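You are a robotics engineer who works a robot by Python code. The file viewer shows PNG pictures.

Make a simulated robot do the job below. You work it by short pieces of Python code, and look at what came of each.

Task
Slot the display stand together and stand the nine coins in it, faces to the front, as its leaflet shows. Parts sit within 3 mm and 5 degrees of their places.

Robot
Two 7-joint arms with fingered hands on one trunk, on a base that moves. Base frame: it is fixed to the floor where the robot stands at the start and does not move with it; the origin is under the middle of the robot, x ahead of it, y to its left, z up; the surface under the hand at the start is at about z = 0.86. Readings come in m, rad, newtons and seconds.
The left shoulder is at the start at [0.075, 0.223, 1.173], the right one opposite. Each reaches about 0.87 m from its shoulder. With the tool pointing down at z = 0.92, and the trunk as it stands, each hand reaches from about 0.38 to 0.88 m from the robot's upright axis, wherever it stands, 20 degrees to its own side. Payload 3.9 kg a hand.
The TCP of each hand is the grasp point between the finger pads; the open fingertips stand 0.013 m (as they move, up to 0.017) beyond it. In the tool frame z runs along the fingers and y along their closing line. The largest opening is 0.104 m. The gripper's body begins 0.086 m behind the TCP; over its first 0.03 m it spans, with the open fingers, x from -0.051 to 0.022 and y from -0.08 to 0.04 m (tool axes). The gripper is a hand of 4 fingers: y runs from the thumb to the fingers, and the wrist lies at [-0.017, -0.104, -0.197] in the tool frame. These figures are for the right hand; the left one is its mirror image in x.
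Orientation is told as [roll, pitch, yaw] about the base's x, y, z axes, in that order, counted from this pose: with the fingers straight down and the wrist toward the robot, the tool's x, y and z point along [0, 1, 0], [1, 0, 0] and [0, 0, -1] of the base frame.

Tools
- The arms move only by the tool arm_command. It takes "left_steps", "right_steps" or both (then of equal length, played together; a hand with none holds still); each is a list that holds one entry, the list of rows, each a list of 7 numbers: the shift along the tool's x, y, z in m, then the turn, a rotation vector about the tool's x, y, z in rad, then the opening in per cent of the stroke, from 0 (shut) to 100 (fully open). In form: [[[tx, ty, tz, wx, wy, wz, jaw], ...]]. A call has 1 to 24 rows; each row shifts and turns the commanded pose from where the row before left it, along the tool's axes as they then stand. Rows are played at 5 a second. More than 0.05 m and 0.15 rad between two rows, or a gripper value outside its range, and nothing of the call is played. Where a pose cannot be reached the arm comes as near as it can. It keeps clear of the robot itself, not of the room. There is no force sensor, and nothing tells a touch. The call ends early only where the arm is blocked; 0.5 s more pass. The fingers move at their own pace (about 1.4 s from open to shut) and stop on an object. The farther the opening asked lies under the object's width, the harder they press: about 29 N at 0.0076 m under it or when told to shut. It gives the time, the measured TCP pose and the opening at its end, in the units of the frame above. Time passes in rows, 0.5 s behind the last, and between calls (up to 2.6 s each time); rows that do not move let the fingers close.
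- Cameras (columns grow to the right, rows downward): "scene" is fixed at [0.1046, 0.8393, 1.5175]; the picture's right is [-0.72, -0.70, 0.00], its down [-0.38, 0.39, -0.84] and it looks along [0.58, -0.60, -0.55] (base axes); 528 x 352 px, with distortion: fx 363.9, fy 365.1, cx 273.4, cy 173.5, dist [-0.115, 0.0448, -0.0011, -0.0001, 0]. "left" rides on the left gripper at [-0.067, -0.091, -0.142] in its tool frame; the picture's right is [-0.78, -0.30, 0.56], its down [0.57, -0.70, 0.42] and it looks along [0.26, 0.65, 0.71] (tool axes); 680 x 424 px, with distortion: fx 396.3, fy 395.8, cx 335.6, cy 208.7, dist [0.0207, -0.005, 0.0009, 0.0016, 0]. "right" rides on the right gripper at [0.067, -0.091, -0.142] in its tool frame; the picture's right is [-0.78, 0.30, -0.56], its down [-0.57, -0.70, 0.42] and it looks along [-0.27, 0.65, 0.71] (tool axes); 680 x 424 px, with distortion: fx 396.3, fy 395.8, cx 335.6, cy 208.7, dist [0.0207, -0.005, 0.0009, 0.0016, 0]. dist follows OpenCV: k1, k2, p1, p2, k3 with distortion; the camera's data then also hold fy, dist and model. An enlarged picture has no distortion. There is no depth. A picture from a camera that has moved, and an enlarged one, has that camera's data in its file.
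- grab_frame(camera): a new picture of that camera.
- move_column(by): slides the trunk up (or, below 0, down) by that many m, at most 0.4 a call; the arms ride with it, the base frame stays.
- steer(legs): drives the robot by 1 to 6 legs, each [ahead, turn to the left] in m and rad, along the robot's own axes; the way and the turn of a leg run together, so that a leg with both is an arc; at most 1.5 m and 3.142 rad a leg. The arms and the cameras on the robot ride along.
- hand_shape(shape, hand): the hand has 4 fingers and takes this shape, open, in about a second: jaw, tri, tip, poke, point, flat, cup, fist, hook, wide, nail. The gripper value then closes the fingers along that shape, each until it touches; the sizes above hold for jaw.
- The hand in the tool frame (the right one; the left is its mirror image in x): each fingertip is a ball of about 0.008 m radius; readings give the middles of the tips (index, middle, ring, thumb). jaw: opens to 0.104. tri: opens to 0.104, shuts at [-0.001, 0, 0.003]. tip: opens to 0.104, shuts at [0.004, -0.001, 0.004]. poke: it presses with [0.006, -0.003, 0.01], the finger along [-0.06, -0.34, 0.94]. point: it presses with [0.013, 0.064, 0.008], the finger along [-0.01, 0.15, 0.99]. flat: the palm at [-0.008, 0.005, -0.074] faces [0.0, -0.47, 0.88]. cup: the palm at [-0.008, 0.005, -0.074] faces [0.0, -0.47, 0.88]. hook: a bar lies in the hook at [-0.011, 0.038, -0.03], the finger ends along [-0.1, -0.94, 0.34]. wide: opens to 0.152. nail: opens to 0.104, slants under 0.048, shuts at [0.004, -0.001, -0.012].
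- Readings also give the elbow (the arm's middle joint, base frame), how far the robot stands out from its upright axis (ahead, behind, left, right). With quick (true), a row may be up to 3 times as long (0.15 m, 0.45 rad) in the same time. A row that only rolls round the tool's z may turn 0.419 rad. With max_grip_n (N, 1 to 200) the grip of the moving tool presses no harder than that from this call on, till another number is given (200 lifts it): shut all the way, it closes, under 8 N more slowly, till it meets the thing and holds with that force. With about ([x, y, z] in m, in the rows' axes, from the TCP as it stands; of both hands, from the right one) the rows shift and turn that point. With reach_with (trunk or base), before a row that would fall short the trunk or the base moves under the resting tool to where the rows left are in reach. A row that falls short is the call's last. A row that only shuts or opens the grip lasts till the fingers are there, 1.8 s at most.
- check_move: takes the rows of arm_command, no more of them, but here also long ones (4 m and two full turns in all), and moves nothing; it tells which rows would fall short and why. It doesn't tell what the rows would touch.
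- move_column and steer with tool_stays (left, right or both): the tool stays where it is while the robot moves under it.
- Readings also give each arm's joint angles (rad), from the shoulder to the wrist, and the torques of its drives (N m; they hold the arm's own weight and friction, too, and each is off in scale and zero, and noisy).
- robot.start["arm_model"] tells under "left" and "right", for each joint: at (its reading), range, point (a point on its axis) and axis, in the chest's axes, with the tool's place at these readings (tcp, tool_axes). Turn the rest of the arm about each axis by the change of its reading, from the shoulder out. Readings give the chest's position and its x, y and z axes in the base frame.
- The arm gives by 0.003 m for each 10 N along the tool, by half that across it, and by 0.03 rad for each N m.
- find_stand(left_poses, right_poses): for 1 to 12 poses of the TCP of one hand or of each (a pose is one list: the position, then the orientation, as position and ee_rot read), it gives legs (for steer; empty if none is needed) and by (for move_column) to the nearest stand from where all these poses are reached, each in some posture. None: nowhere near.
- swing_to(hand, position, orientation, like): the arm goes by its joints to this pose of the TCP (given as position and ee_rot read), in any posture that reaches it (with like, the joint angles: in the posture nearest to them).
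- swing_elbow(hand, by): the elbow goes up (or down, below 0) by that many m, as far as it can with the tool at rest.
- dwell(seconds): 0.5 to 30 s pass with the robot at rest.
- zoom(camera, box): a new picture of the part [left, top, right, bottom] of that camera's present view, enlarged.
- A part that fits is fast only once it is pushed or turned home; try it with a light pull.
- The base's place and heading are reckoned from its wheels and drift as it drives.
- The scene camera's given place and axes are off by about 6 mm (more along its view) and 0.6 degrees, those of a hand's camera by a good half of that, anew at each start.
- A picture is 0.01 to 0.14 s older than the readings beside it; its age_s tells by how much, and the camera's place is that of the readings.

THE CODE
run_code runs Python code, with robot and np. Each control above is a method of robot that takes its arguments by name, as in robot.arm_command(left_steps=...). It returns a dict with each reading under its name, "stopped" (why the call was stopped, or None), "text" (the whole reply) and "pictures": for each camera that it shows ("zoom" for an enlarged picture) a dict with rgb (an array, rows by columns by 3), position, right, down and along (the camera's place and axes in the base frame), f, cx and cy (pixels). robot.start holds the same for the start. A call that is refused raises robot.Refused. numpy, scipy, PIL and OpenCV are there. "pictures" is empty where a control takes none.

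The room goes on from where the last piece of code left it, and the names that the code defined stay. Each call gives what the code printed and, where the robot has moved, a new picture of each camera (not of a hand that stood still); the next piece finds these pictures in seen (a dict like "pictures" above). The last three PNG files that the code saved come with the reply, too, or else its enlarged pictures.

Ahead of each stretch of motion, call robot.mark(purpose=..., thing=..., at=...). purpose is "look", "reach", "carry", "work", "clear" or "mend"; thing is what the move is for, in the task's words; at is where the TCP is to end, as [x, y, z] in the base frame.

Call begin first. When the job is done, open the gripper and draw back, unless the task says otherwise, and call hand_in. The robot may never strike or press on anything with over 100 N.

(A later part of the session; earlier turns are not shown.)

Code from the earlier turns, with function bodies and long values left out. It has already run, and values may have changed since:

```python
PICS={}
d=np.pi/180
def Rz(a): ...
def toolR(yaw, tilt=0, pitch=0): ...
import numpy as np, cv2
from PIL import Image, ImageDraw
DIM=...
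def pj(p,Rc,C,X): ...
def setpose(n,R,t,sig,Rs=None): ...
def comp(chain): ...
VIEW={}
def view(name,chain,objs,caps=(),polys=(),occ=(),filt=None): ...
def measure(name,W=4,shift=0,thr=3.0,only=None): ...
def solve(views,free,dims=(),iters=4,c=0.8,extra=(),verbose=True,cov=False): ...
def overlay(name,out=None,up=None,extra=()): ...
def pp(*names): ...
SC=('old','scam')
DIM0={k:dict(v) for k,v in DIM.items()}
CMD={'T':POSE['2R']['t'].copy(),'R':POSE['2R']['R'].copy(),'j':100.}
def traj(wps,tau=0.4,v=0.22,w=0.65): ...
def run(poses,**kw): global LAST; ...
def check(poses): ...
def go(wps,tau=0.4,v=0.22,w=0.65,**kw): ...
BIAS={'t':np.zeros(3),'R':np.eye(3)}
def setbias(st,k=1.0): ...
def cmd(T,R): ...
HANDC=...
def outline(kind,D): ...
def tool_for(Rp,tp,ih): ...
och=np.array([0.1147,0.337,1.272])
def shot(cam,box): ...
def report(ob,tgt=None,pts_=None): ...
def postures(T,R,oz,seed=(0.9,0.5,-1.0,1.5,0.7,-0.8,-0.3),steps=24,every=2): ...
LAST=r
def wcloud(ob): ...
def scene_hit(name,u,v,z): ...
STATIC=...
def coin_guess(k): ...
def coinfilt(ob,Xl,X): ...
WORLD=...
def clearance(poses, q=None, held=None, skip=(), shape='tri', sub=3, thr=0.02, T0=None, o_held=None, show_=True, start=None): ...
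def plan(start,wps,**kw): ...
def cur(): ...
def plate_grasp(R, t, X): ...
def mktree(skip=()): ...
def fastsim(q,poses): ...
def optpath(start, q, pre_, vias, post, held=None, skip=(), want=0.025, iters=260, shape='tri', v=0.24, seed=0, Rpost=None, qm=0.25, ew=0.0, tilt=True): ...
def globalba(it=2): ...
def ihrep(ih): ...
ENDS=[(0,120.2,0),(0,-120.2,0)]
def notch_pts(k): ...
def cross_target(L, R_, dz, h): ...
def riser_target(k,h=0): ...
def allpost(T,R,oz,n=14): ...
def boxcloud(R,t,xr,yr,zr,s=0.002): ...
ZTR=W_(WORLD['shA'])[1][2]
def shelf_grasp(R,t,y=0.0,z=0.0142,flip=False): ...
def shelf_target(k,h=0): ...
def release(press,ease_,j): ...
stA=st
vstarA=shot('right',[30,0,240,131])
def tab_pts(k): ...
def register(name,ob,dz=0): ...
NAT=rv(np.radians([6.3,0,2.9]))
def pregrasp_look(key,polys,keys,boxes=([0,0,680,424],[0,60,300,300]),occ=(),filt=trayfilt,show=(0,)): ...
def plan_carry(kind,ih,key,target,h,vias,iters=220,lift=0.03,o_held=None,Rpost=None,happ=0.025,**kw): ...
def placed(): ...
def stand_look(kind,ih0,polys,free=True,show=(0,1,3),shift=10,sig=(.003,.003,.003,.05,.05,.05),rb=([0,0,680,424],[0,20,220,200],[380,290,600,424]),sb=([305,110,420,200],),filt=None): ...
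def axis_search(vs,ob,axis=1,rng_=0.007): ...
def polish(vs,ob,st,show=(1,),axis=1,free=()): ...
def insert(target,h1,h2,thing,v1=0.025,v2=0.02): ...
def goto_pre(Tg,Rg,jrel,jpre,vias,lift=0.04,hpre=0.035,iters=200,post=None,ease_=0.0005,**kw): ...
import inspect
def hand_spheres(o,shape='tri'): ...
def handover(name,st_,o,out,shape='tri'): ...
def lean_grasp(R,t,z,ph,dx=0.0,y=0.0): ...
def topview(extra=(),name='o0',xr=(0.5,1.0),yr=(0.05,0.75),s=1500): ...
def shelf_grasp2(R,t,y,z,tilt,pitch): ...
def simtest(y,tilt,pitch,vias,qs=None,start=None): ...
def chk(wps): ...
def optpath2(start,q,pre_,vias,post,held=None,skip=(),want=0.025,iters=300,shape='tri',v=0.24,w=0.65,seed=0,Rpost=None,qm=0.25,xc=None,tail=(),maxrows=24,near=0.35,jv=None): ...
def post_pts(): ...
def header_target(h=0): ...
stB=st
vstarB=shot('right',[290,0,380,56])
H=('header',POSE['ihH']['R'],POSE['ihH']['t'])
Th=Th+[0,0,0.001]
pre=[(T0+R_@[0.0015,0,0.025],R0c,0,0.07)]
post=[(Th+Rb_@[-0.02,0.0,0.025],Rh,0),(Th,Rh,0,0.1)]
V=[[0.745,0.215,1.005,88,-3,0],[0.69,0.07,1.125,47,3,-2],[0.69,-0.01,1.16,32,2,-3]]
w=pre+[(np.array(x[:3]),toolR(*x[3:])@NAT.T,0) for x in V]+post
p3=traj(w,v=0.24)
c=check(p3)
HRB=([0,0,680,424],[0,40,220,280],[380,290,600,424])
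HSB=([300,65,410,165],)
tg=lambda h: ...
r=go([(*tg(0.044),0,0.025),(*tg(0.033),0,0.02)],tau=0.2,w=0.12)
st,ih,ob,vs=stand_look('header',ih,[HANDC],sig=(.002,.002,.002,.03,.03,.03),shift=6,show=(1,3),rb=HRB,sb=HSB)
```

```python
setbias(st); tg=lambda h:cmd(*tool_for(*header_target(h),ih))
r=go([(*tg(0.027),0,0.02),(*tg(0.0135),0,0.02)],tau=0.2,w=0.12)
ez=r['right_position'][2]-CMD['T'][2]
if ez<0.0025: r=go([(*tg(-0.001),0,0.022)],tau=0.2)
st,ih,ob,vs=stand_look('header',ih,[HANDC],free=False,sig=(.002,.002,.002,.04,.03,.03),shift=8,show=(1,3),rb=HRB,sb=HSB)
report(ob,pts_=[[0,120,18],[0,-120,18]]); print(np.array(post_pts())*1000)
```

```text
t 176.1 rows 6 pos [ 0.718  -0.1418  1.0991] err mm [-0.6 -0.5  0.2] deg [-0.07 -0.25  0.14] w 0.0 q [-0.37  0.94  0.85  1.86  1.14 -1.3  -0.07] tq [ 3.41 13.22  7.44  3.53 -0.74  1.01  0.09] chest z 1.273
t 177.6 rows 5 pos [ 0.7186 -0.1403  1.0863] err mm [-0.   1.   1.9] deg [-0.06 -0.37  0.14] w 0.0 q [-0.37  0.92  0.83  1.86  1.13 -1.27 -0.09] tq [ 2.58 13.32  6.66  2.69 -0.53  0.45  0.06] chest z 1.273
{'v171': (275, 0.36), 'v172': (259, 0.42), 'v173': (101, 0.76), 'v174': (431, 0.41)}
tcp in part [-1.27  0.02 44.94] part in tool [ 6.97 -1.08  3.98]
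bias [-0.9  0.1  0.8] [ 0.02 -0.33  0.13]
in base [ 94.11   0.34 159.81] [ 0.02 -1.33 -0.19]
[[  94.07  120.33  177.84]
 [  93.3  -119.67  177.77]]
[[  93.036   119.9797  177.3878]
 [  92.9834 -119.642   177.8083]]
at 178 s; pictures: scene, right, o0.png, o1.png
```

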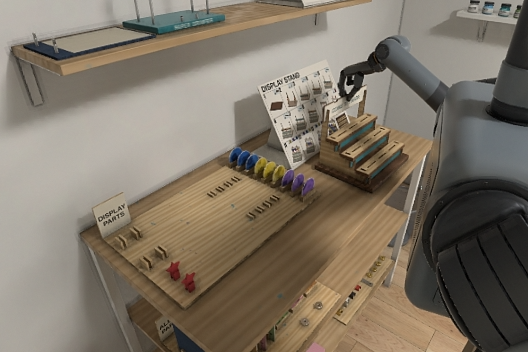

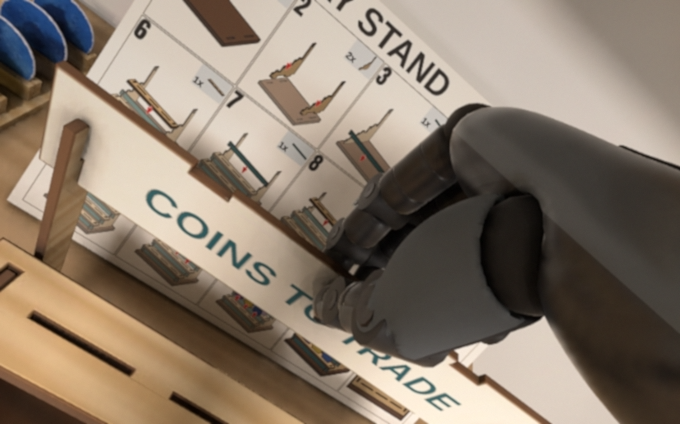

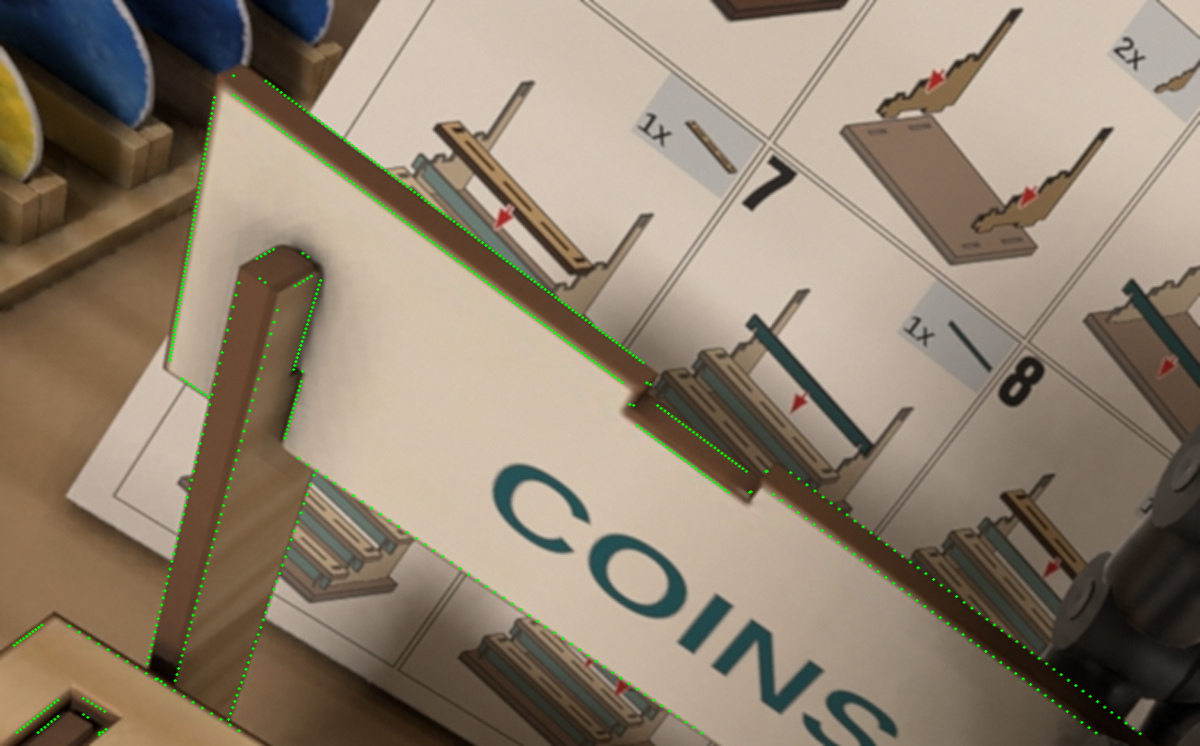

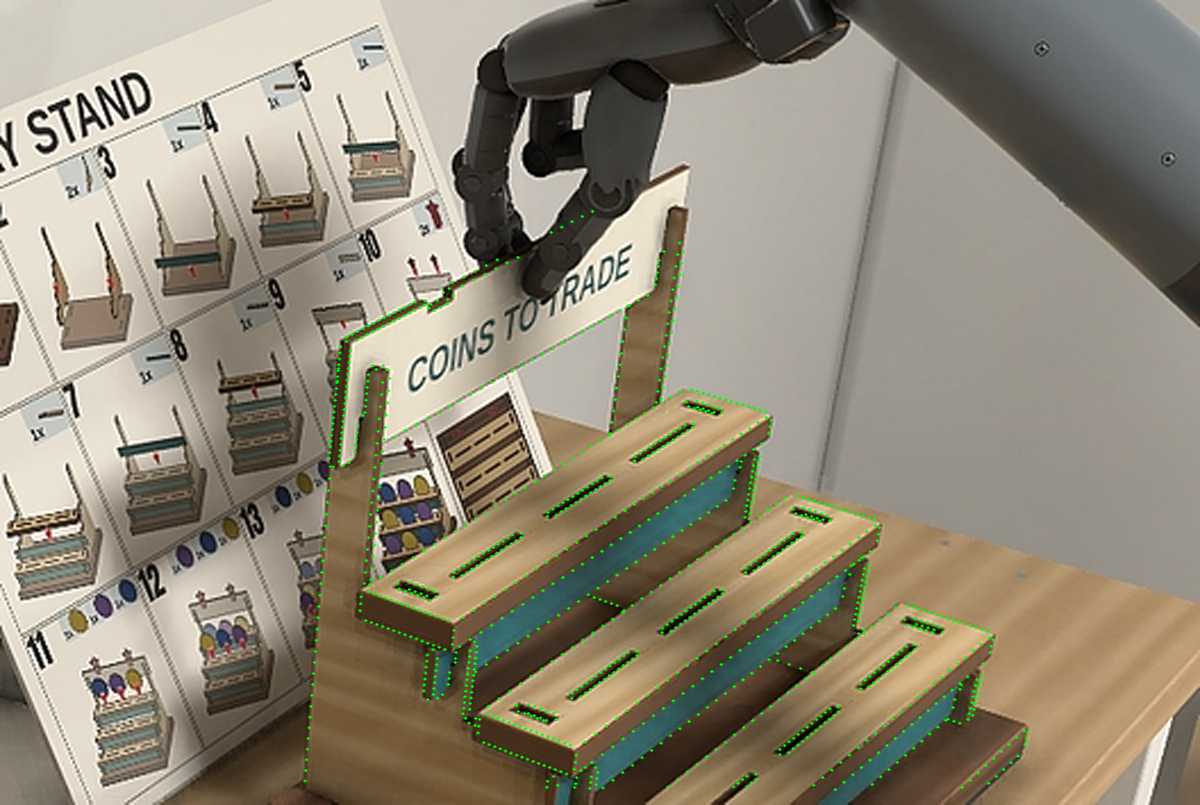

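```python
register('hdr',ob); BIAS['t']*=0;BIAS['R']=np.eye(3); ihH=ih; stH=st
vS1=shot('scene',[152,252,212,298]); Image.fromarray(cv2.resize(PICS[vS1]['rgb'],None,fx=1200/PICS[vS1]['rgb'].shape[1],fy=1200/PICS[vS1]['rgb'].shape[1],interpolation=cv2.INTER_CUBIC)).save('o0.png')
print(vstarA,stA,PICS[vstarA]['rgb'].shape,PICS[vS1]['rgb'].shape)
Image.fromarray(cv2.resize(PICS[vstarA]['rgb'],None,fx=1200/PICS[vstarA]['rgb'].shape[1],fy=1200/PICS[vstarA]['rgb'].shape[1],interpolation=cv2.INTER_CUBIC)).save('o1.png')
for k in('star','foot'):
    o=outline(k,DIM[k]); print(k,o)
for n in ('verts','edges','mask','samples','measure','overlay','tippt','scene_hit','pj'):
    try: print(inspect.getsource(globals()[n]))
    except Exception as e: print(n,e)
```

```text
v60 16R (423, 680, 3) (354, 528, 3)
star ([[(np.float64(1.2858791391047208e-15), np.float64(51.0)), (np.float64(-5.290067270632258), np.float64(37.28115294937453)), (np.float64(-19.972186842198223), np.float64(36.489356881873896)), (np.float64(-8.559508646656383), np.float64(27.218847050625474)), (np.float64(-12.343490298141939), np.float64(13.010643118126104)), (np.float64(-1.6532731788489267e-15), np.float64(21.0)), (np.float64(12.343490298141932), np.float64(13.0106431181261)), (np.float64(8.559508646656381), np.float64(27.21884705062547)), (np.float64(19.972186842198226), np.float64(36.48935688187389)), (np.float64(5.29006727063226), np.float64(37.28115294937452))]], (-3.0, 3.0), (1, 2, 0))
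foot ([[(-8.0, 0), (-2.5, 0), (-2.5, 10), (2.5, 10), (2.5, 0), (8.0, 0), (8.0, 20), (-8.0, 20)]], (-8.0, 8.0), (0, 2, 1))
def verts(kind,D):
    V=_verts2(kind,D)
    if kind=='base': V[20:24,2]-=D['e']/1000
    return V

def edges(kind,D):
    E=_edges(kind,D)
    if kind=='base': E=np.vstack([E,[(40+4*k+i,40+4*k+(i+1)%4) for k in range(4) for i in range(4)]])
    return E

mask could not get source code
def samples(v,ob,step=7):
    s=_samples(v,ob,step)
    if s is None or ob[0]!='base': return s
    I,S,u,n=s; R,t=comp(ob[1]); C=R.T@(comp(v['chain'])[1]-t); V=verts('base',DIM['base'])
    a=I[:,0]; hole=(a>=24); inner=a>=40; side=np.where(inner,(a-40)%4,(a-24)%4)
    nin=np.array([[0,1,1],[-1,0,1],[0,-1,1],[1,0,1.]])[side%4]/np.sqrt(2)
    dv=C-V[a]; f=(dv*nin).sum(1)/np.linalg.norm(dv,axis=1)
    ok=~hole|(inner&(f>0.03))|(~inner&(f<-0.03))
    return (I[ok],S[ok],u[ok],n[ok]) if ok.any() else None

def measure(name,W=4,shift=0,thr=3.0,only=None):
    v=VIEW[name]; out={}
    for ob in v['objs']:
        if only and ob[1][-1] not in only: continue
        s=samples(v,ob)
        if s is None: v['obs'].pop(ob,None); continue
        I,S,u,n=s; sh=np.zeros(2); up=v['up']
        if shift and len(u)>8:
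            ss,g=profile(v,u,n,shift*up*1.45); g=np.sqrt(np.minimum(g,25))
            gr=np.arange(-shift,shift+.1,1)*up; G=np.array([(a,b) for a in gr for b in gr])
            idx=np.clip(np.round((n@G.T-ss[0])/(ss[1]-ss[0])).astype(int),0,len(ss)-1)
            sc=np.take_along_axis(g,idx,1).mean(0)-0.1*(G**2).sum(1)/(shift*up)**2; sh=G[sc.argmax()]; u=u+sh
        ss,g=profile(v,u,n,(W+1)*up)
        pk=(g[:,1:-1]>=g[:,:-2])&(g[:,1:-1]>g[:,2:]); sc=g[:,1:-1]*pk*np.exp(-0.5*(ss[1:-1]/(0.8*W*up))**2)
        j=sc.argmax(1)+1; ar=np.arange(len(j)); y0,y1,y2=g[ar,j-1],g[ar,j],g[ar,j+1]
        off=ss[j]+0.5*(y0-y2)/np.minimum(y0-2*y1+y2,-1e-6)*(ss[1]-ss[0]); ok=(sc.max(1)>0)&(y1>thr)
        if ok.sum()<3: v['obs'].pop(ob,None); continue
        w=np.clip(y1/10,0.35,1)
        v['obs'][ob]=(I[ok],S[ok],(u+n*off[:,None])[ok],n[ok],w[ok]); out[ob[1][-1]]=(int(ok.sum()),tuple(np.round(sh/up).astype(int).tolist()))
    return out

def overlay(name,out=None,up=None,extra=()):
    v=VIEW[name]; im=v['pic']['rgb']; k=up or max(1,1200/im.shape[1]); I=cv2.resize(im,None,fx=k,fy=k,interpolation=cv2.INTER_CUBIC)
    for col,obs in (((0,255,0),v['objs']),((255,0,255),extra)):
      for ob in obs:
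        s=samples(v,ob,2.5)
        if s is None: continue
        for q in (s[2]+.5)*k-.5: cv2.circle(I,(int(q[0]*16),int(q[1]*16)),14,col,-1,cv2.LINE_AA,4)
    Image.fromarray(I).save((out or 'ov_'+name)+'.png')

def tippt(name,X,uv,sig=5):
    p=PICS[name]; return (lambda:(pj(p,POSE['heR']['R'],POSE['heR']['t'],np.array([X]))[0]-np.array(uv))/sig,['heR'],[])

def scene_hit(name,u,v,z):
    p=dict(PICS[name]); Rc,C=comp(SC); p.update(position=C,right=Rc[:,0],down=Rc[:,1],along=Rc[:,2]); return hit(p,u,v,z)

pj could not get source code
at 178 s; pictures: o0.png, o1.png
```

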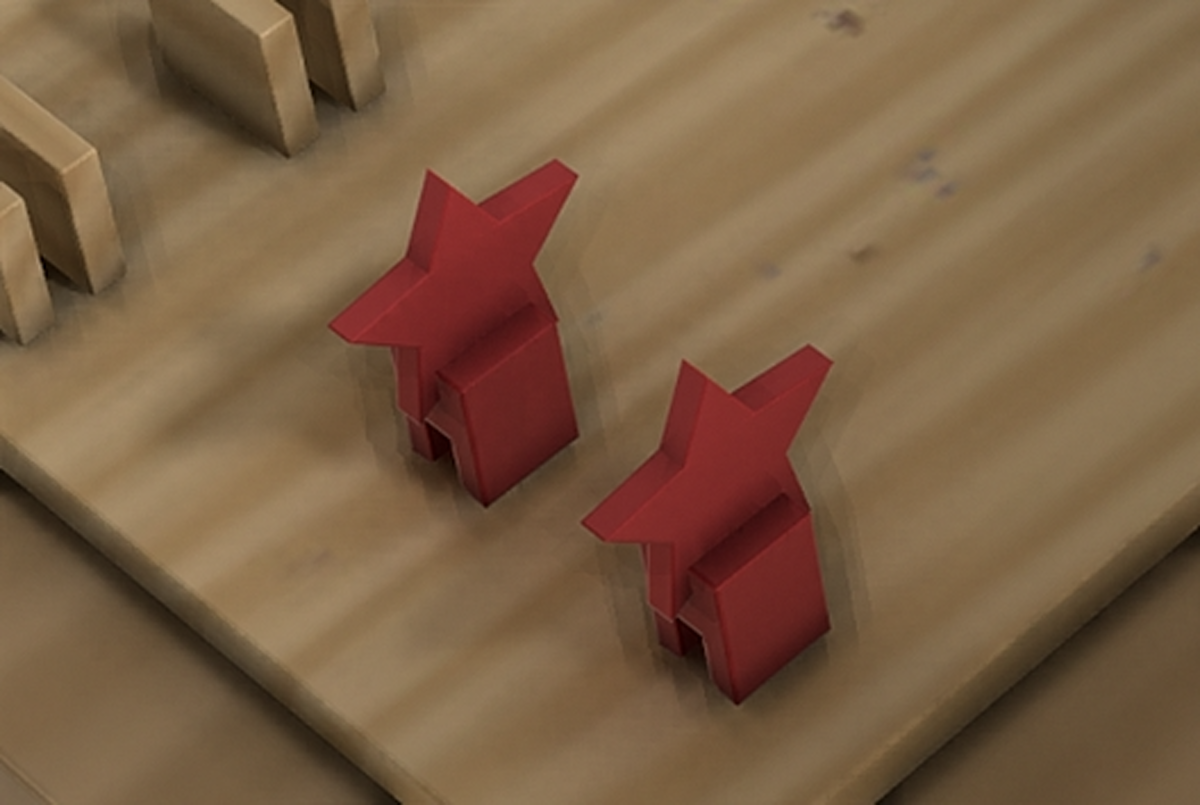

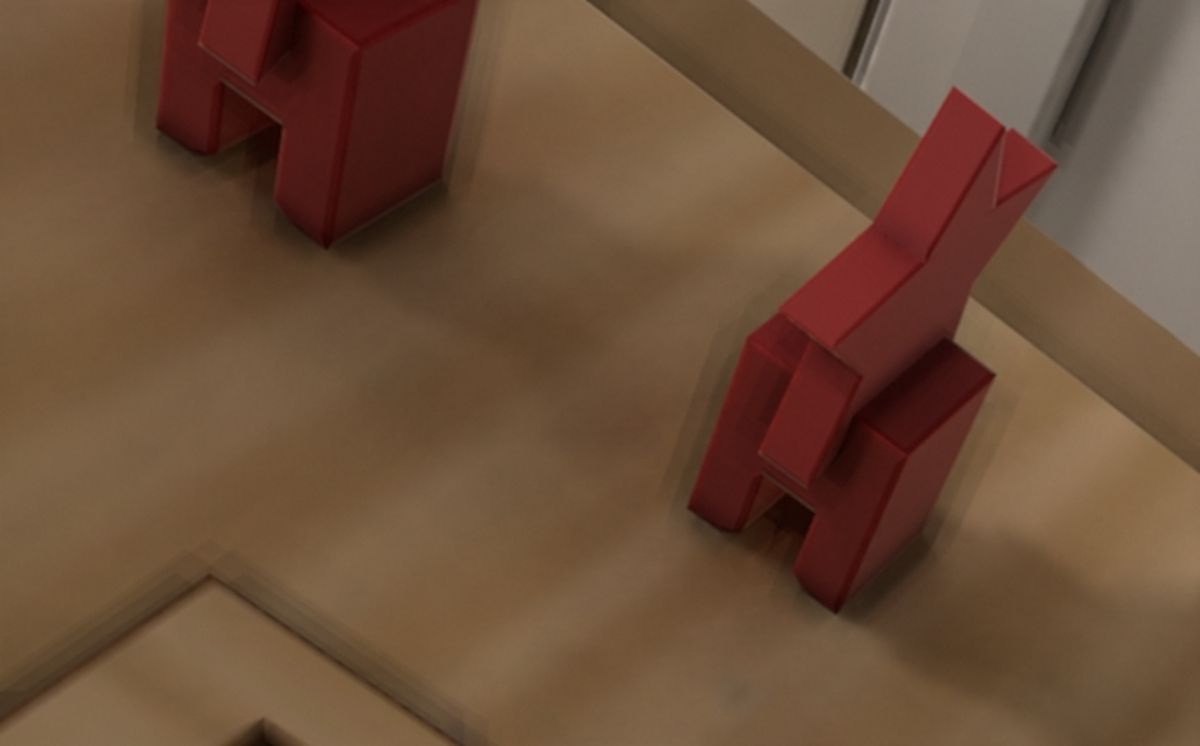

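```python
from scipy.optimize import least_squares
def spt(P,kind,a):
    t,zc,Ro,Ri,X,Y,Hf,g,gd=P
    if kind=='s':
        i,sx=a; r=Ro if i%2==0 else Ri; an=np.pi/2-i*np.pi/5   # i counts toward +y
        return np.array([sx*t/2,r*np.cos(an),zc+r*np.sin(an)])/1000
    if kind=='f': return np.array([a[0]*X/2,a[1]*Y/2,a[2]*Hf])/1000
    if kind=='g': return np.array([a[0]*g/2,a[1]*Y/2,gd])/1000
oS=[(0,'s',(0,1),(429,170)),(0,'s',(-2,1),(557,160)),(0,'s',(-2,-1),(577,176)),(0,'s',(2,1),(329,326)),(0,'s',(2,-1),(349,342)),(0,'s',(1,-1),(428,271)),(0,'s',(1,1),(407,255)),(0,'s',(-1,-1),(497,220)),(0,'s',(3,-1),(419,346)),(0,'s',(-3,-1),(533,262)),(0,'s',(4,-1),(418,423)),(0,'s',(4,1),(400,407)),
(0,'f',(-1,1,1),(463,393)),(0,'f',(-1,-1,1),(556,322)),(0,'f',(-1,1,0),(486,506)),(0,'f',(-1,-1,0),(578,436)),
(1,'s',(0,1),(683,360)),(1,'s',(-2,1),(810,345)),(1,'s',(-2,-1),(833,362)),(1,'s',(2,1),(582,523)),(1,'s',(2,-1),(604,541)),(1,'s',(1,-1),(683,467)),(1,'s',(-1,-1),(753,411)),(1,'s',(3,-1),(673,543)),(1,'s',(-3,-1),(786,456)),(1,'s',(4,-1),(671,622)),(1,'s',(4,1),(650,605)),
(1,'f',(-1,1,1),(716,589)),(1,'f',(-1,-1,1),(809,515)),(1,'f',(-1,1,0),(737,704)),(1,'f',(-1,-1,0),(830,629))]
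oA=[(0,'s',(0,-1),(953,88)),(0,'s',(0,1),(1004,129)),(0,'s',(2,1),(1056,165)),(0,'s',(-1,-1),(875,226)),(0,'s',(-1,1),(925,263)),(0,'s',(-2,-1),(779,313)),(0,'s',(-2,1),(833,347)),(0,'s',(-4,-1),(760,452)),(0,'s',(-4,1),(809,487)),
(0,'f',(1,-1,1),(905,455)),(0,'f',(1,1,1),(995,376)),(0,'f',(1,-1,0),(838,611)),(0,'f',(-1,-1,0),(688,508)),(0,'f',(-1,-1,1),(748,338)),(0,'g',(-1,-1),(762,474)),(0,'g',(1,-1),(815,511)),
(1,'f',(1,-1,0),(328,246)),(1,'f',(-1,-1,0),(157,128)),(1,'f',(1,-1,1),(358,47)),(1,'f',(1,1,0),(443,180)),(1,'g',(-1,-1),(221,82)),(1,'g',(1,-1),(282,124)),(1,'s',(-4,-1),(199,44)),(1,'s',(-4,1),(256,83))]
def fres(x):
    P=x[:9]; out=[]
    for nm,ch,obs,sh in ((vS1,SC,oS,np.zeros(3)),(vstarA,(stA,'heR'),oA,x[15:18]/1000)):
        p=PICS[nm]; k=1200/p['rgb'].shape[1]; Rc,C=comp(ch)
        X=np.array([Rz(x[11+3*s]*d)@spt(P,kd,a)+[x[9+3*s]/1000,x[10+3*s]/1000,ZTR] for s,kd,a,uv in obs])
        out.append((((pj(p,Rc,C+sh,X)+.5)*k-.5)-np.array([o[3] for o in obs])).ravel()/2)
    return np.r_[np.concatenate(out),x[15:18]/1.0]
x0=np.r_[6,30,21,9,16,16,20,5,10,655,603,5,604,598,5,0,0,0]
sol=least_squares(fres,x0,loss='soft_l1'); xs=sol.x; print(np.round(xs,2),np.abs(sol.fun).mean()*2,np.abs(sol.fun).max()*2)
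```

```text
[  4.65  31.86  19.85   9.96  15.81  15.74  22.63   5.41   9.72 652.93 602.14   5.41 601.04 597.25   5.3   -0.02  -0.59   0.11] 0.9252700582126125 2.907437819576444
at 178 s; pictures: none, as the robot has not moved
```

```python
DIM['star'].update(t=xs[0],zc=xs[1],Ro=xs[2],Ri=xs[3]); DIM['foot'].update(X=xs[4],t=xs[5],H=xs[6],g=xs[7],gd=xs[8])
DIM0['star']=dict(DIM['star']); DIM0['foot']=dict(DIM['foot'])
for s,n in enumerate(('stA','stB')):
    setpose('P'+n,Rz(xs[11+3*s]*d),[xs[9+3*s]/1000,xs[10+3*s]/1000,ZTR],[.002,.002,.0002,.001,.001,.02])
    WORLD[n]=('star',('P'+n,)); WORLD[n+'f']=('foot',('P'+n,))
STATIC.pop('stars',None)
SO=[WORLD[k] for k in ('stA','stAf','stB','stBf')]
view(vS1,SC,SO); view(vstarA,(stA,'heR'),SO); view(vstarB,(stB,'heR'),SO)
V3=[vS1,vstarA,vstarB]
print([VIEW[v]['up'] for v in V3])
for v in V3: VIEW[v]['up']=max(VIEW[v]['up'],1)
for W,sh in ((4,8),(3,0),(2.5,0)):
    for v in V3: measure(v,W=W,shift=sh,thr=2)
    solve(V3,['PstA','PstB',stA,stB],dims=[('star',k) for k in DIM['star']]+[('foot',k) for k in DIM['foot']],iters=3)
print(DIM['star'],DIM['foot']); pp('PstA','PstB')
for i,v in enumerate(V3): overlay(v,f'o{i}')
```

```text
[1.0, 1.0, 1.0]
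{'v175': (169, 0.32), 'v60': (228, 0.66), 'v155': (140, 0.27)}
{'v175': (170, 0.26), 'v60': (228, 0.49), 'v155': (142, 0.18)}
{'v175': (170, 0.27), 'v60': (226, 0.37), 'v155': (142, 0.2)}
{'t': np.float64(5.008286468900069), 'zc': np.float64(31.871185302991233), 'Ro': np.float64(19.99952457582079), 'Ri': np.float64(9.939152703025695)} {'t': np.float64(15.618858628128264), 'X': np.float64(15.933201136336365), 'H': np.float64(22.86915840337482), 'g': np.float64(5.554252661831339), 'gd': np.float64(9.63530493988415)}
PstA [653.  602.2 869.8] [-0.    0.01  5.47]
PstB [601.2 597.3 869.7] [0.   0.   5.54]
at 178 s; pictures: o0.png, o1.png, o2.png
```

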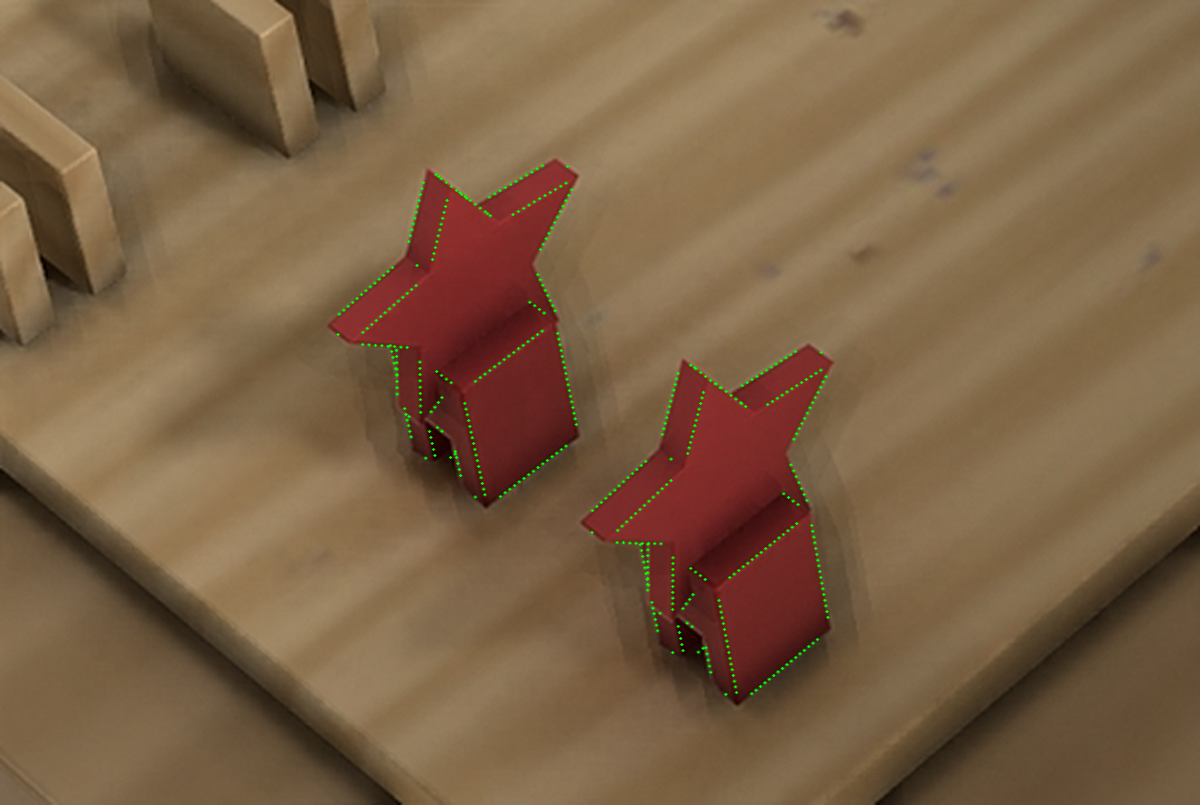

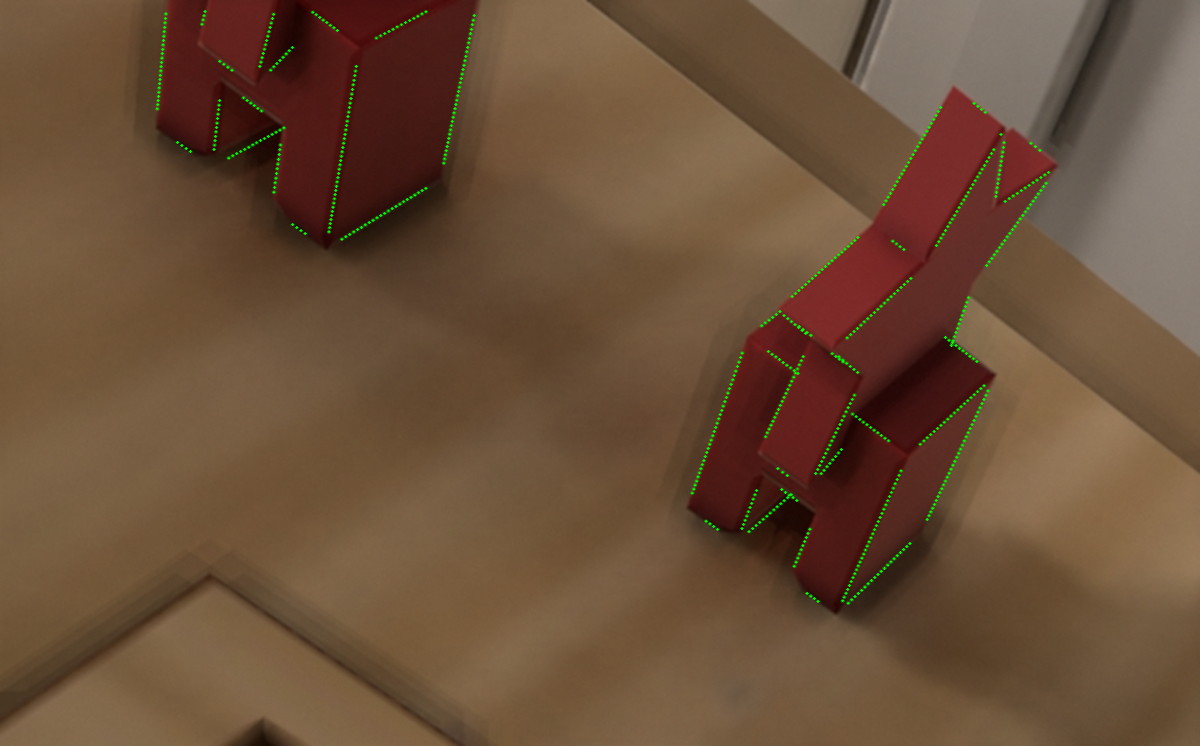

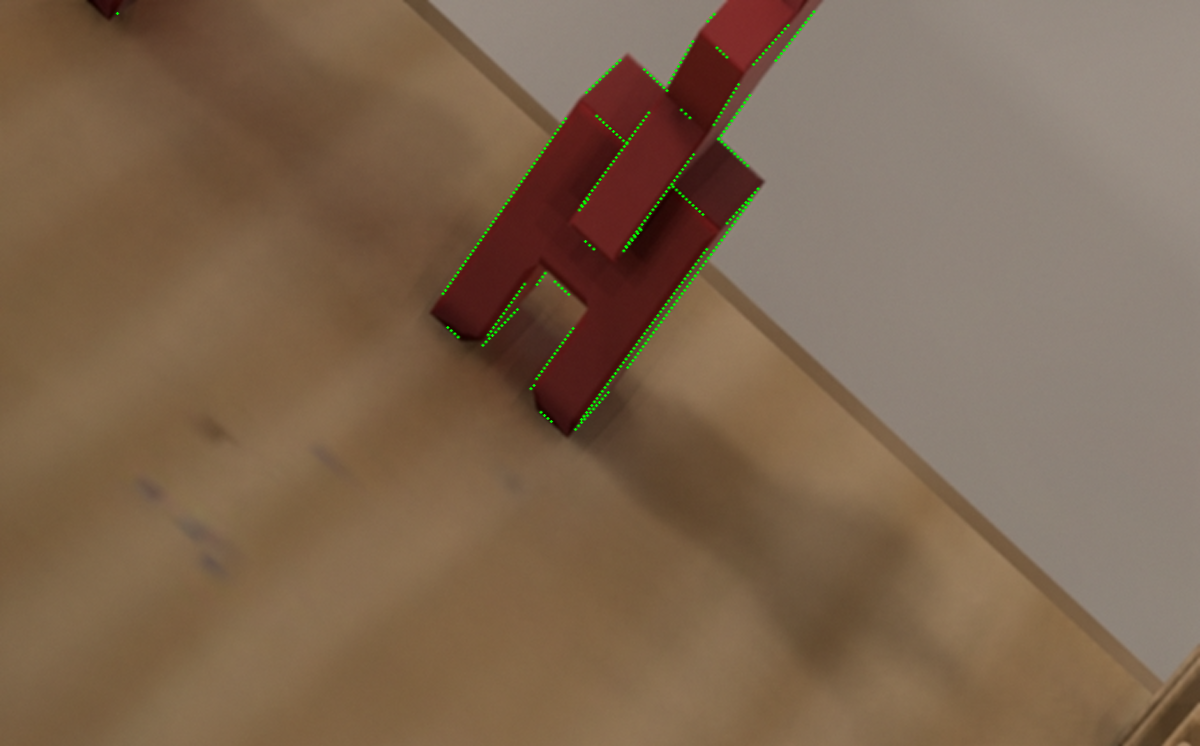

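```python
vF=shot('scene',[334,66,374,106]); view(vF,SC,[]); handover(vF,stH,0.001,'o1')
im=PICS[vF]['rgb']; k=1200/im.shape[1]; print(im.shape)
g=(255*(cv2.resize(im,None,fx=k,fy=k,interpolation=cv2.INTER_CUBIC)/255.)**0.6).astype(np.uint8); Image.fromarray(g).save('o0.png')
vG=shot('right',[280,130,480,360]); im=PICS[vG]['rgb']; k=1000/im.shape[0]; print(im.shape)
g=(255*(cv2.resize(im,None,fx=k,fy=k,interpolation=cv2.INTER_CUBIC)/255.)**0.6).astype(np.uint8); Image.fromarray(g).save('o2.png'); print(LAST['right_fingertips'])
```

```text
(354, 528, 3)
(423, 680, 3)
[[0.0065, 0.0091, 0.004], [-0.0108, 0.0079, 0.0024], [-0.0299, -0.0039, -0.0647], [-0.0001, -0.0067, 0.0032]]
at 178 s; pictures: o1.png, o0.png, o2.png
```

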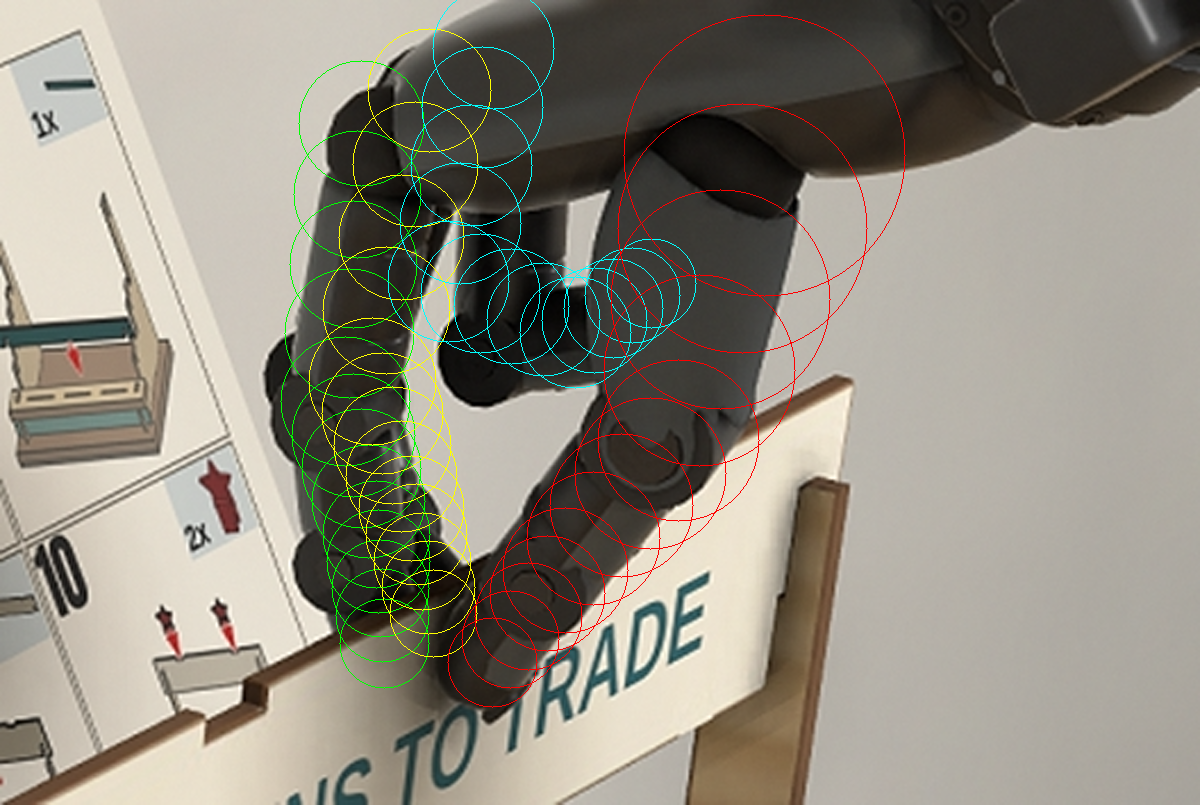

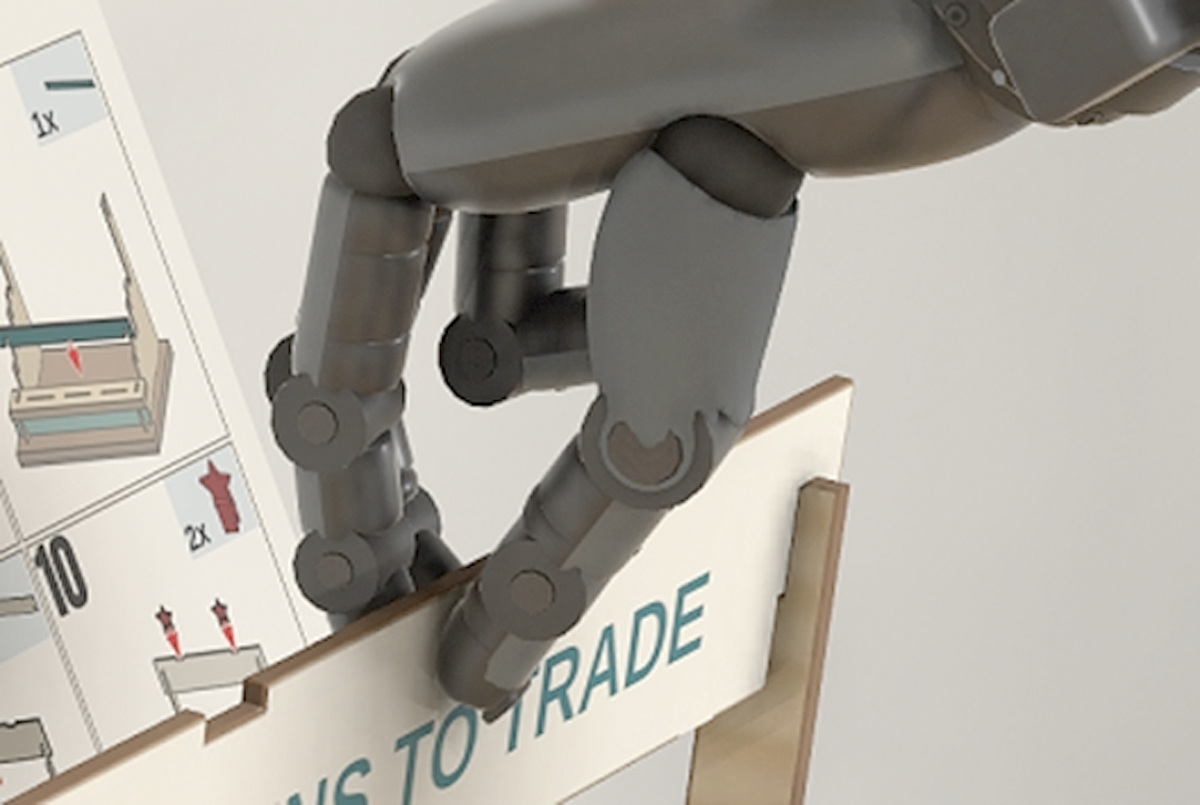

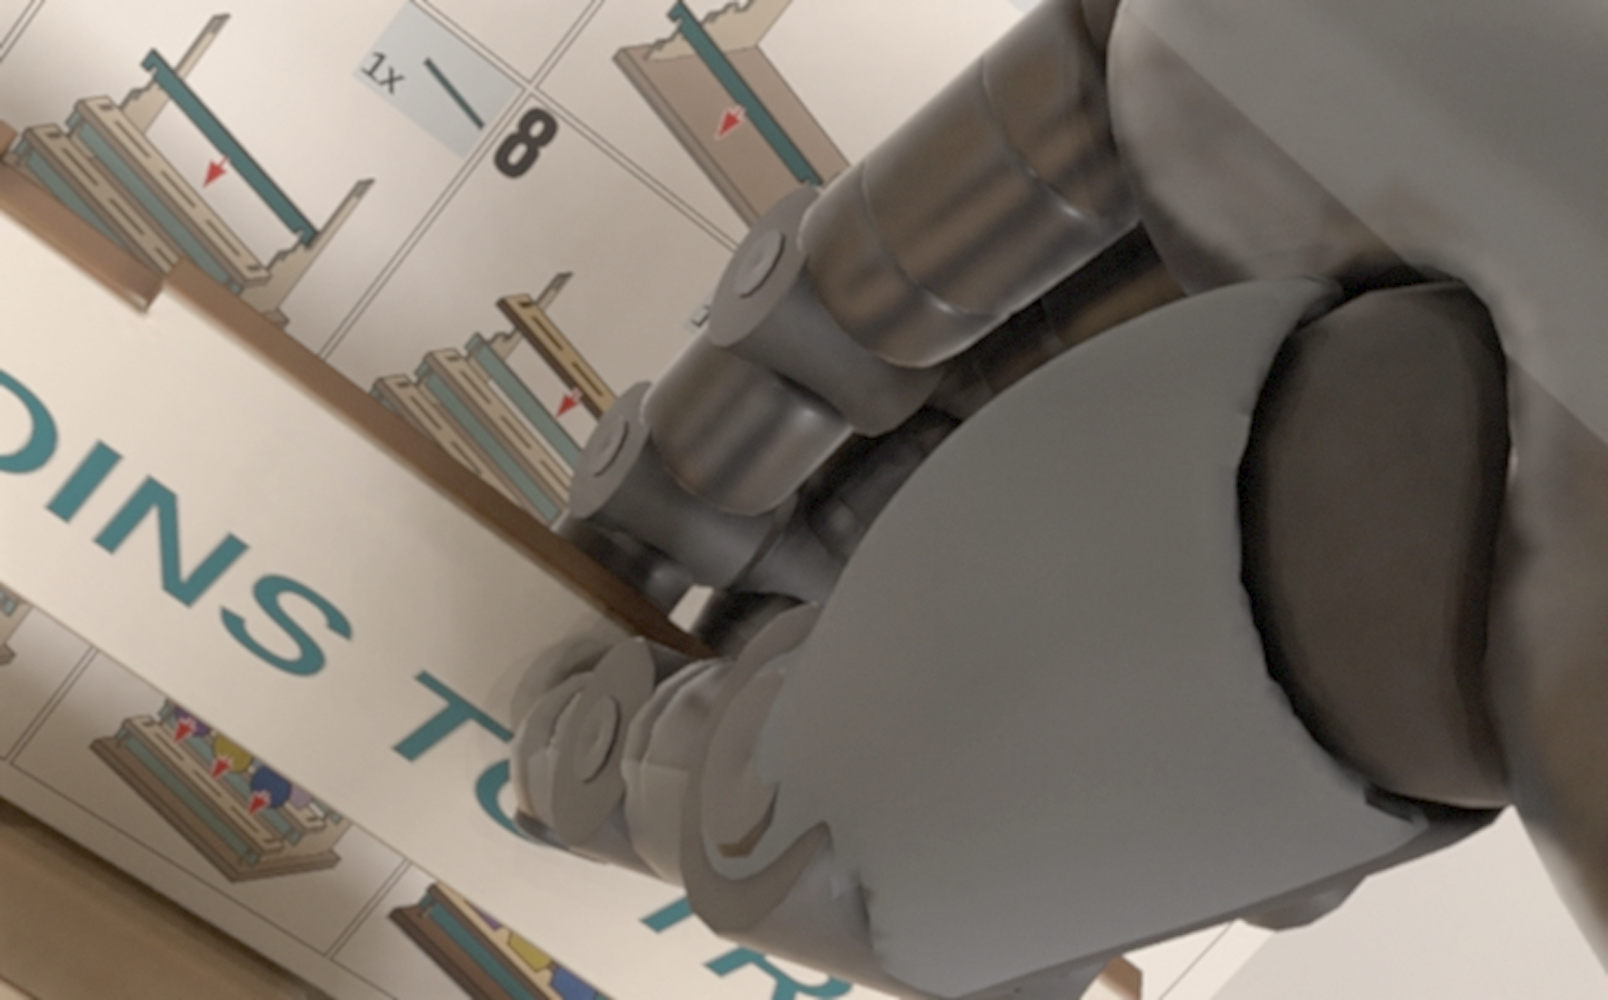

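```python
def rayT(name,chain,uv,k,st_):
    p=PICS[name]; Rc,C=comp(chain); Rs,ts=comp((st_,)); u,v=(np.array(uv)+.5)/k-.5
    dv=Rc@np.array([(u-p['cx'])/p['f'],(v-p['cy'])/p['f'],1]); return Rs.T@(C-ts),Rs.T@dv/np.linalg.norm(dv)
def tri2(rs):
    A=sum(np.eye(3)-np.outer(dv,dv) for C,dv in rs); b=sum((np.eye(3)-np.outer(dv,dv))@C for C,dv in rs); X=np.linalg.solve(A,b)
    return X,[np.linalg.norm(np.cross(X-C,dv)) for C,dv in rs]
ks=1200/528; kh=1000/423
for nm,a,b in (('idxPIP',(316,424),(758,262)),('idxDIP',(336,571),(607,447)),('thIP',(531,594),(597,737))):
    X,e=tri2([rayT(vF,SC,a,ks,stH),rayT(vG,(stH,'heR'),b,kh,stH)]); print(nm,np.round(X*1000,1),np.round(np.array(e)*1000,2))
def atx(uv,x):
    C,dv=rayT(vF,SC,uv,ks,stH); return np.round((C+dv*(x/1000-C[0])/dv[0])*1000,1)
for x in (-1,-3,-5): print('midPIP',atx((308,376),x))
for x in (-23,-25,-27): print('ringPIP',atx((479,357),x))
for x in (12,14): print('idxMCP',atx((383,142),x))
print('disc radius',atx((316,424),19)-atx((272,424),19),atx((316,424),19)-atx((316,377),19),atx((336,571),17)-atx((295,571),17))
```

```text
idxPIP [ 18.8  25.7 -33. ] [0.21 0.21]
idxDIP [16.5 16.6 -9.2] [0.2 0.2]
thIP [  9.9 -15.3 -15.5] [0.26 0.26]
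midPIP [ -1.   37.6 -31.5]
midPIP [ -3.   38.5 -30.7]
midPIP [ -5.   39.4 -29.8]
ringPIP [-23.   17.6 -36.3]
ringPIP [-25.   18.4 -35.5]
ringPIP [-27.   19.2 -34.6]
idxMCP [ 12.   29.2 -78.9]
idxMCP [ 14.   28.3 -79.7]
disc radius [ 0.  -7.7 -2.8] [ 0.  -2.1  7.6] [ 0.  -7.2 -2.8]
at 178 s; pictures: none, as the robot has not moved
```

```python
def _hs(o,shape='tri'):
    idx=[((0.011,0.029,-0.08),.011),((0.009,0.0257+.3*o,-0.033),.0098),((0.008,0.0166+.42*o,-0.0092),.0088),((0.007,0.008+o/2,0.004),.008)]
    mid=[((-0.013,0.034,-0.081),.011),((-0.012,0.0385+.25*o,-0.031),.0098),((-0.011,0.023+.42*o,-0.006),.009),((-0.011,0.008+o/2,0.004),.008)] if shape=='tri' else [((-0.013,0.034,-0.081),.011),((-0.012,0.024,-0.032),.0098),((-0.011,0.0,-0.035),.009),((-0.011,-0.006,-0.052),.008)]
    ch=[idx,mid,[((-0.035,0.032,-0.082),.011),((-0.033,0.02,-0.036),.0098),((-0.031,-0.002,-0.040),.0095),((-0.03,-0.006,-0.06),.008)],
        [((0,-0.03,-0.094),.022),((0,-0.029-.36*o,-0.045),.0135),((0,-0.0155-.45*o,-0.016),.0105),((0,-0.008-o/2,0.003),.008)],
        [((0.005,0.018,-0.095),.018),((0.0,-0.06,-0.14),.024)],[((-0.033,0.02,-0.095),.018),((-0.03,-0.06,-0.14),.024)],
        [((-0.017,-0.07,-0.15),.04),((-0.017,-0.104,-0.197),.052)],[((0.02,-0.085,-0.165),.012),((0.071,-0.1,-0.157),.012)],[((0.071,-0.1,-0.157),.03),((0.071,-0.1,-0.158),.03)]]
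    S=[];N=[]
    for nm,c in zip(['index','middle','ring','thumb','palm','palm','wrist','cam','cam'],ch):
        for (a,ra),(b,rb) in zip(c[:-1],c[1:]):
            for s in np.linspace(0,1,5): S.append(np.r_[np.array(a)*(1-s)+np.array(b)*s,ra*(1-s)+rb*s]); N.append(nm)
    return np.array(S),N
def bestpost(T,R,dz=0):
    P=postures(T,R,och[2]+dz); P=[p for p in P if p[1][2]<1.2+dz]
    if not P: return None
    P.sort(key=lambda a:-a[2]); return np.round(P[0][0],2),np.round(P[0][1],2),round(P[0][2],2)
for dz in (0,0.08,0.15):
    print('dz',dz)
    for nm,T in [('stB',[0.601,0.597,0.908]),('c0',[0.637,0.143,0.9255]),('c0 up',[0.637,0.143,0.99]),('c4',[0.785,0.157,0.9255]),('c8',[0.9326,0.171,0.9255]),('c8 up',[0.9326,0.171,0.99]),('star R',[0.723,-0.211,1.13]),('top L',[0.677,-0.07,1.05]),('front L',[0.557,-0.077,0.965]),('front R',[0.566,-0.225,0.965])]:
        print(' ',nm,bestpost(np.array(T),toolR(4)@NAT.T,dz))
```

```text
dz 0
  stB (array([ 1.25,  0.39, -1.68,  1.68,  0.51, -1.48,  2.05]), array([0.54, 0.24, 1.2 ]), np.float64(0.53))
  c0 (array([-0.3 , -0.15,  0.2 ,  2.34,  0.  , -1.28, -0.11]), array([0.19, 0.17, 0.99]), np.float64(0.17))
  c0 up (array([-0.13, -0.2 ,  0.27,  2.45, -0.05, -1.52, -0.17]), array([0.23, 0.2 , 0.99]), np.float64(0.07))
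  c4 (array([ 0.08,  0.24,  0.18,  1.87,  0.13, -1.23,  0.15]), array([0.33, 0.1 , 1.  ]), np.float64(0.64))
  c8 (array([ 0.66,  1.06, -0.84,  1.29,  0.72, -0.71,  0.83]), array([0.49, 0.  , 1.17]), np.float64(1.22))
  c8 up (array([ 0.63,  1.07, -0.63,  1.39,  0.75, -0.89,  0.72]), array([ 0.49, -0.  ,  1.18]), np.float64(1.11))
  star R (array([-0.36,  1.11,  0.92,  1.59,  1.28, -1.33, -0.22]), array([ 0.3 , -0.12,  1.17]), np.float64(0.68))
  top L (array([-0.12,  0.46,  0.83,  2.15,  0.73, -1.6 , -0.18]), array([0.3 , 0.01, 1.02]), np.float64(0.37))
  front L (array([ 0.16, -0.1 ,  1.29,  2.32,  0.47, -1.81, -0.81]), array([0.31, 0.18, 0.99]), np.float64(0.19))
  front R (array([-0.52,  0.53,  1.18,  1.5 , -1.86,  1.3 ,  2.21]), array([ 0.19, -0.04,  1.07]), np.float64(0.63))
dz 0.08
  stB (array([ 1.22,  0.28, -1.85,  1.48,  0.47, -1.32,  2.16]), array([0.53, 0.26, 1.25]), np.float64(0.68))
  c0 (array([-0.43,  1.25, -0.46,  2.12, -0.12, -0.74,  1.48]), array([ 0.3 , -0.12,  1.25]), np.float64(0.39))
  c0 up (array([-0.57,  1.29, -0.21,  2.3 ,  0.07, -0.83,  1.33]), array([ 0.28, -0.13,  1.28]), np.float64(0.21))
  c4 (array([-0.03,  0.49, -0.06,  1.71,  0.18, -0.94,  0.44]), array([0.33, 0.04, 1.09]), np.float64(0.8))
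  c8 (array([ 0.82,  1.02, -1.32,  1.08,  0.68, -0.42,  1.14]), array([0.51, 0.03, 1.26]), np.float64(1.04))
  c8 up (array([ 0.75,  1.11, -1.07,  1.27,  0.74, -0.61,  0.96]), array([0.5 , 0.  , 1.27]), np.float64(1.23))
  star R (array([-0.35,  0.98,  0.82,  1.58,  1.2 , -1.22, -0.29]), array([ 0.29, -0.1 ,  1.22]), np.float64(0.79))
  top L (array([ 0.01,  0.2 ,  0.89,  2.06,  0.52, -1.54, -0.45]), array([0.31, 0.09, 1.07]), np.float64(0.46))
  front L (array([-0.33, -0.08,  0.94,  2.21,  0.69, -1.36, -0.65]), array([0.19, 0.13, 1.07]), np.float64(0.31))
  front R (array([-0.4 ,  0.41,  1.19,  1.38, -1.97,  1.25,  2.03]), array([ 0.21, -0.01,  1.12]), np.float64(0.75))
dz 0.15
  stB (array([ 1.04,  0.17, -1.84,  1.22,  0.33, -1.22,  2.13]), array([0.49, 0.26, 1.27]), np.float64(0.57))
  c0 (array([-0.12,  1.31, -0.91,  1.89, -0.37, -0.67,  1.89]), array([ 0.35, -0.1 ,  1.32]), np.float64(0.62))
  c0 up (array([-0.42,  1.24, -0.48,  2.1 , -0.14, -0.74,  1.49]), array([ 0.3 , -0.12,  1.32]), np.float64(0.41))
  c4 (array([ 0.56,  1.24, -1.43,  1.49, -0.09, -0.48,  1.94]), array([ 0.46, -0.04,  1.34]), np.float64(1.03))
  c8 (array([ 0.8 ,  0.79, -1.41,  0.73,  0.68, -0.25,  1.15]), array([0.51, 0.08, 1.29]), np.float64(0.7))
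  c8 up (array([ 0.92,  1.03, -1.54,  1.06,  0.66, -0.35,  1.31]), array([0.52, 0.04, 1.34]), np.float64(1.02))
  star R (array([-0.22,  0.81,  0.8 ,  1.52,  1.06, -1.21, -0.42]), array([ 0.3 , -0.07,  1.24]), np.float64(0.8))
  top L (array([-0.16,  0.21,  0.76,  1.95,  0.6 , -1.28, -0.42]), array([0.26, 0.07, 1.14]), np.float64(0.56))
  front L (array([-0.62,  0.13,  0.62,  2.04,  0.81, -0.93, -0.51]), array([0.13, 0.06, 1.18]), np.float64(0.48))
  front R (array([-0.37,  0.39,  1.12,  1.2 , -1.92,  1.11,  1.87]), array([ 0.21, -0.  ,  1.18]), np.float64(0.78))
at 178 s; pictures: none, as the robot has not moved
```

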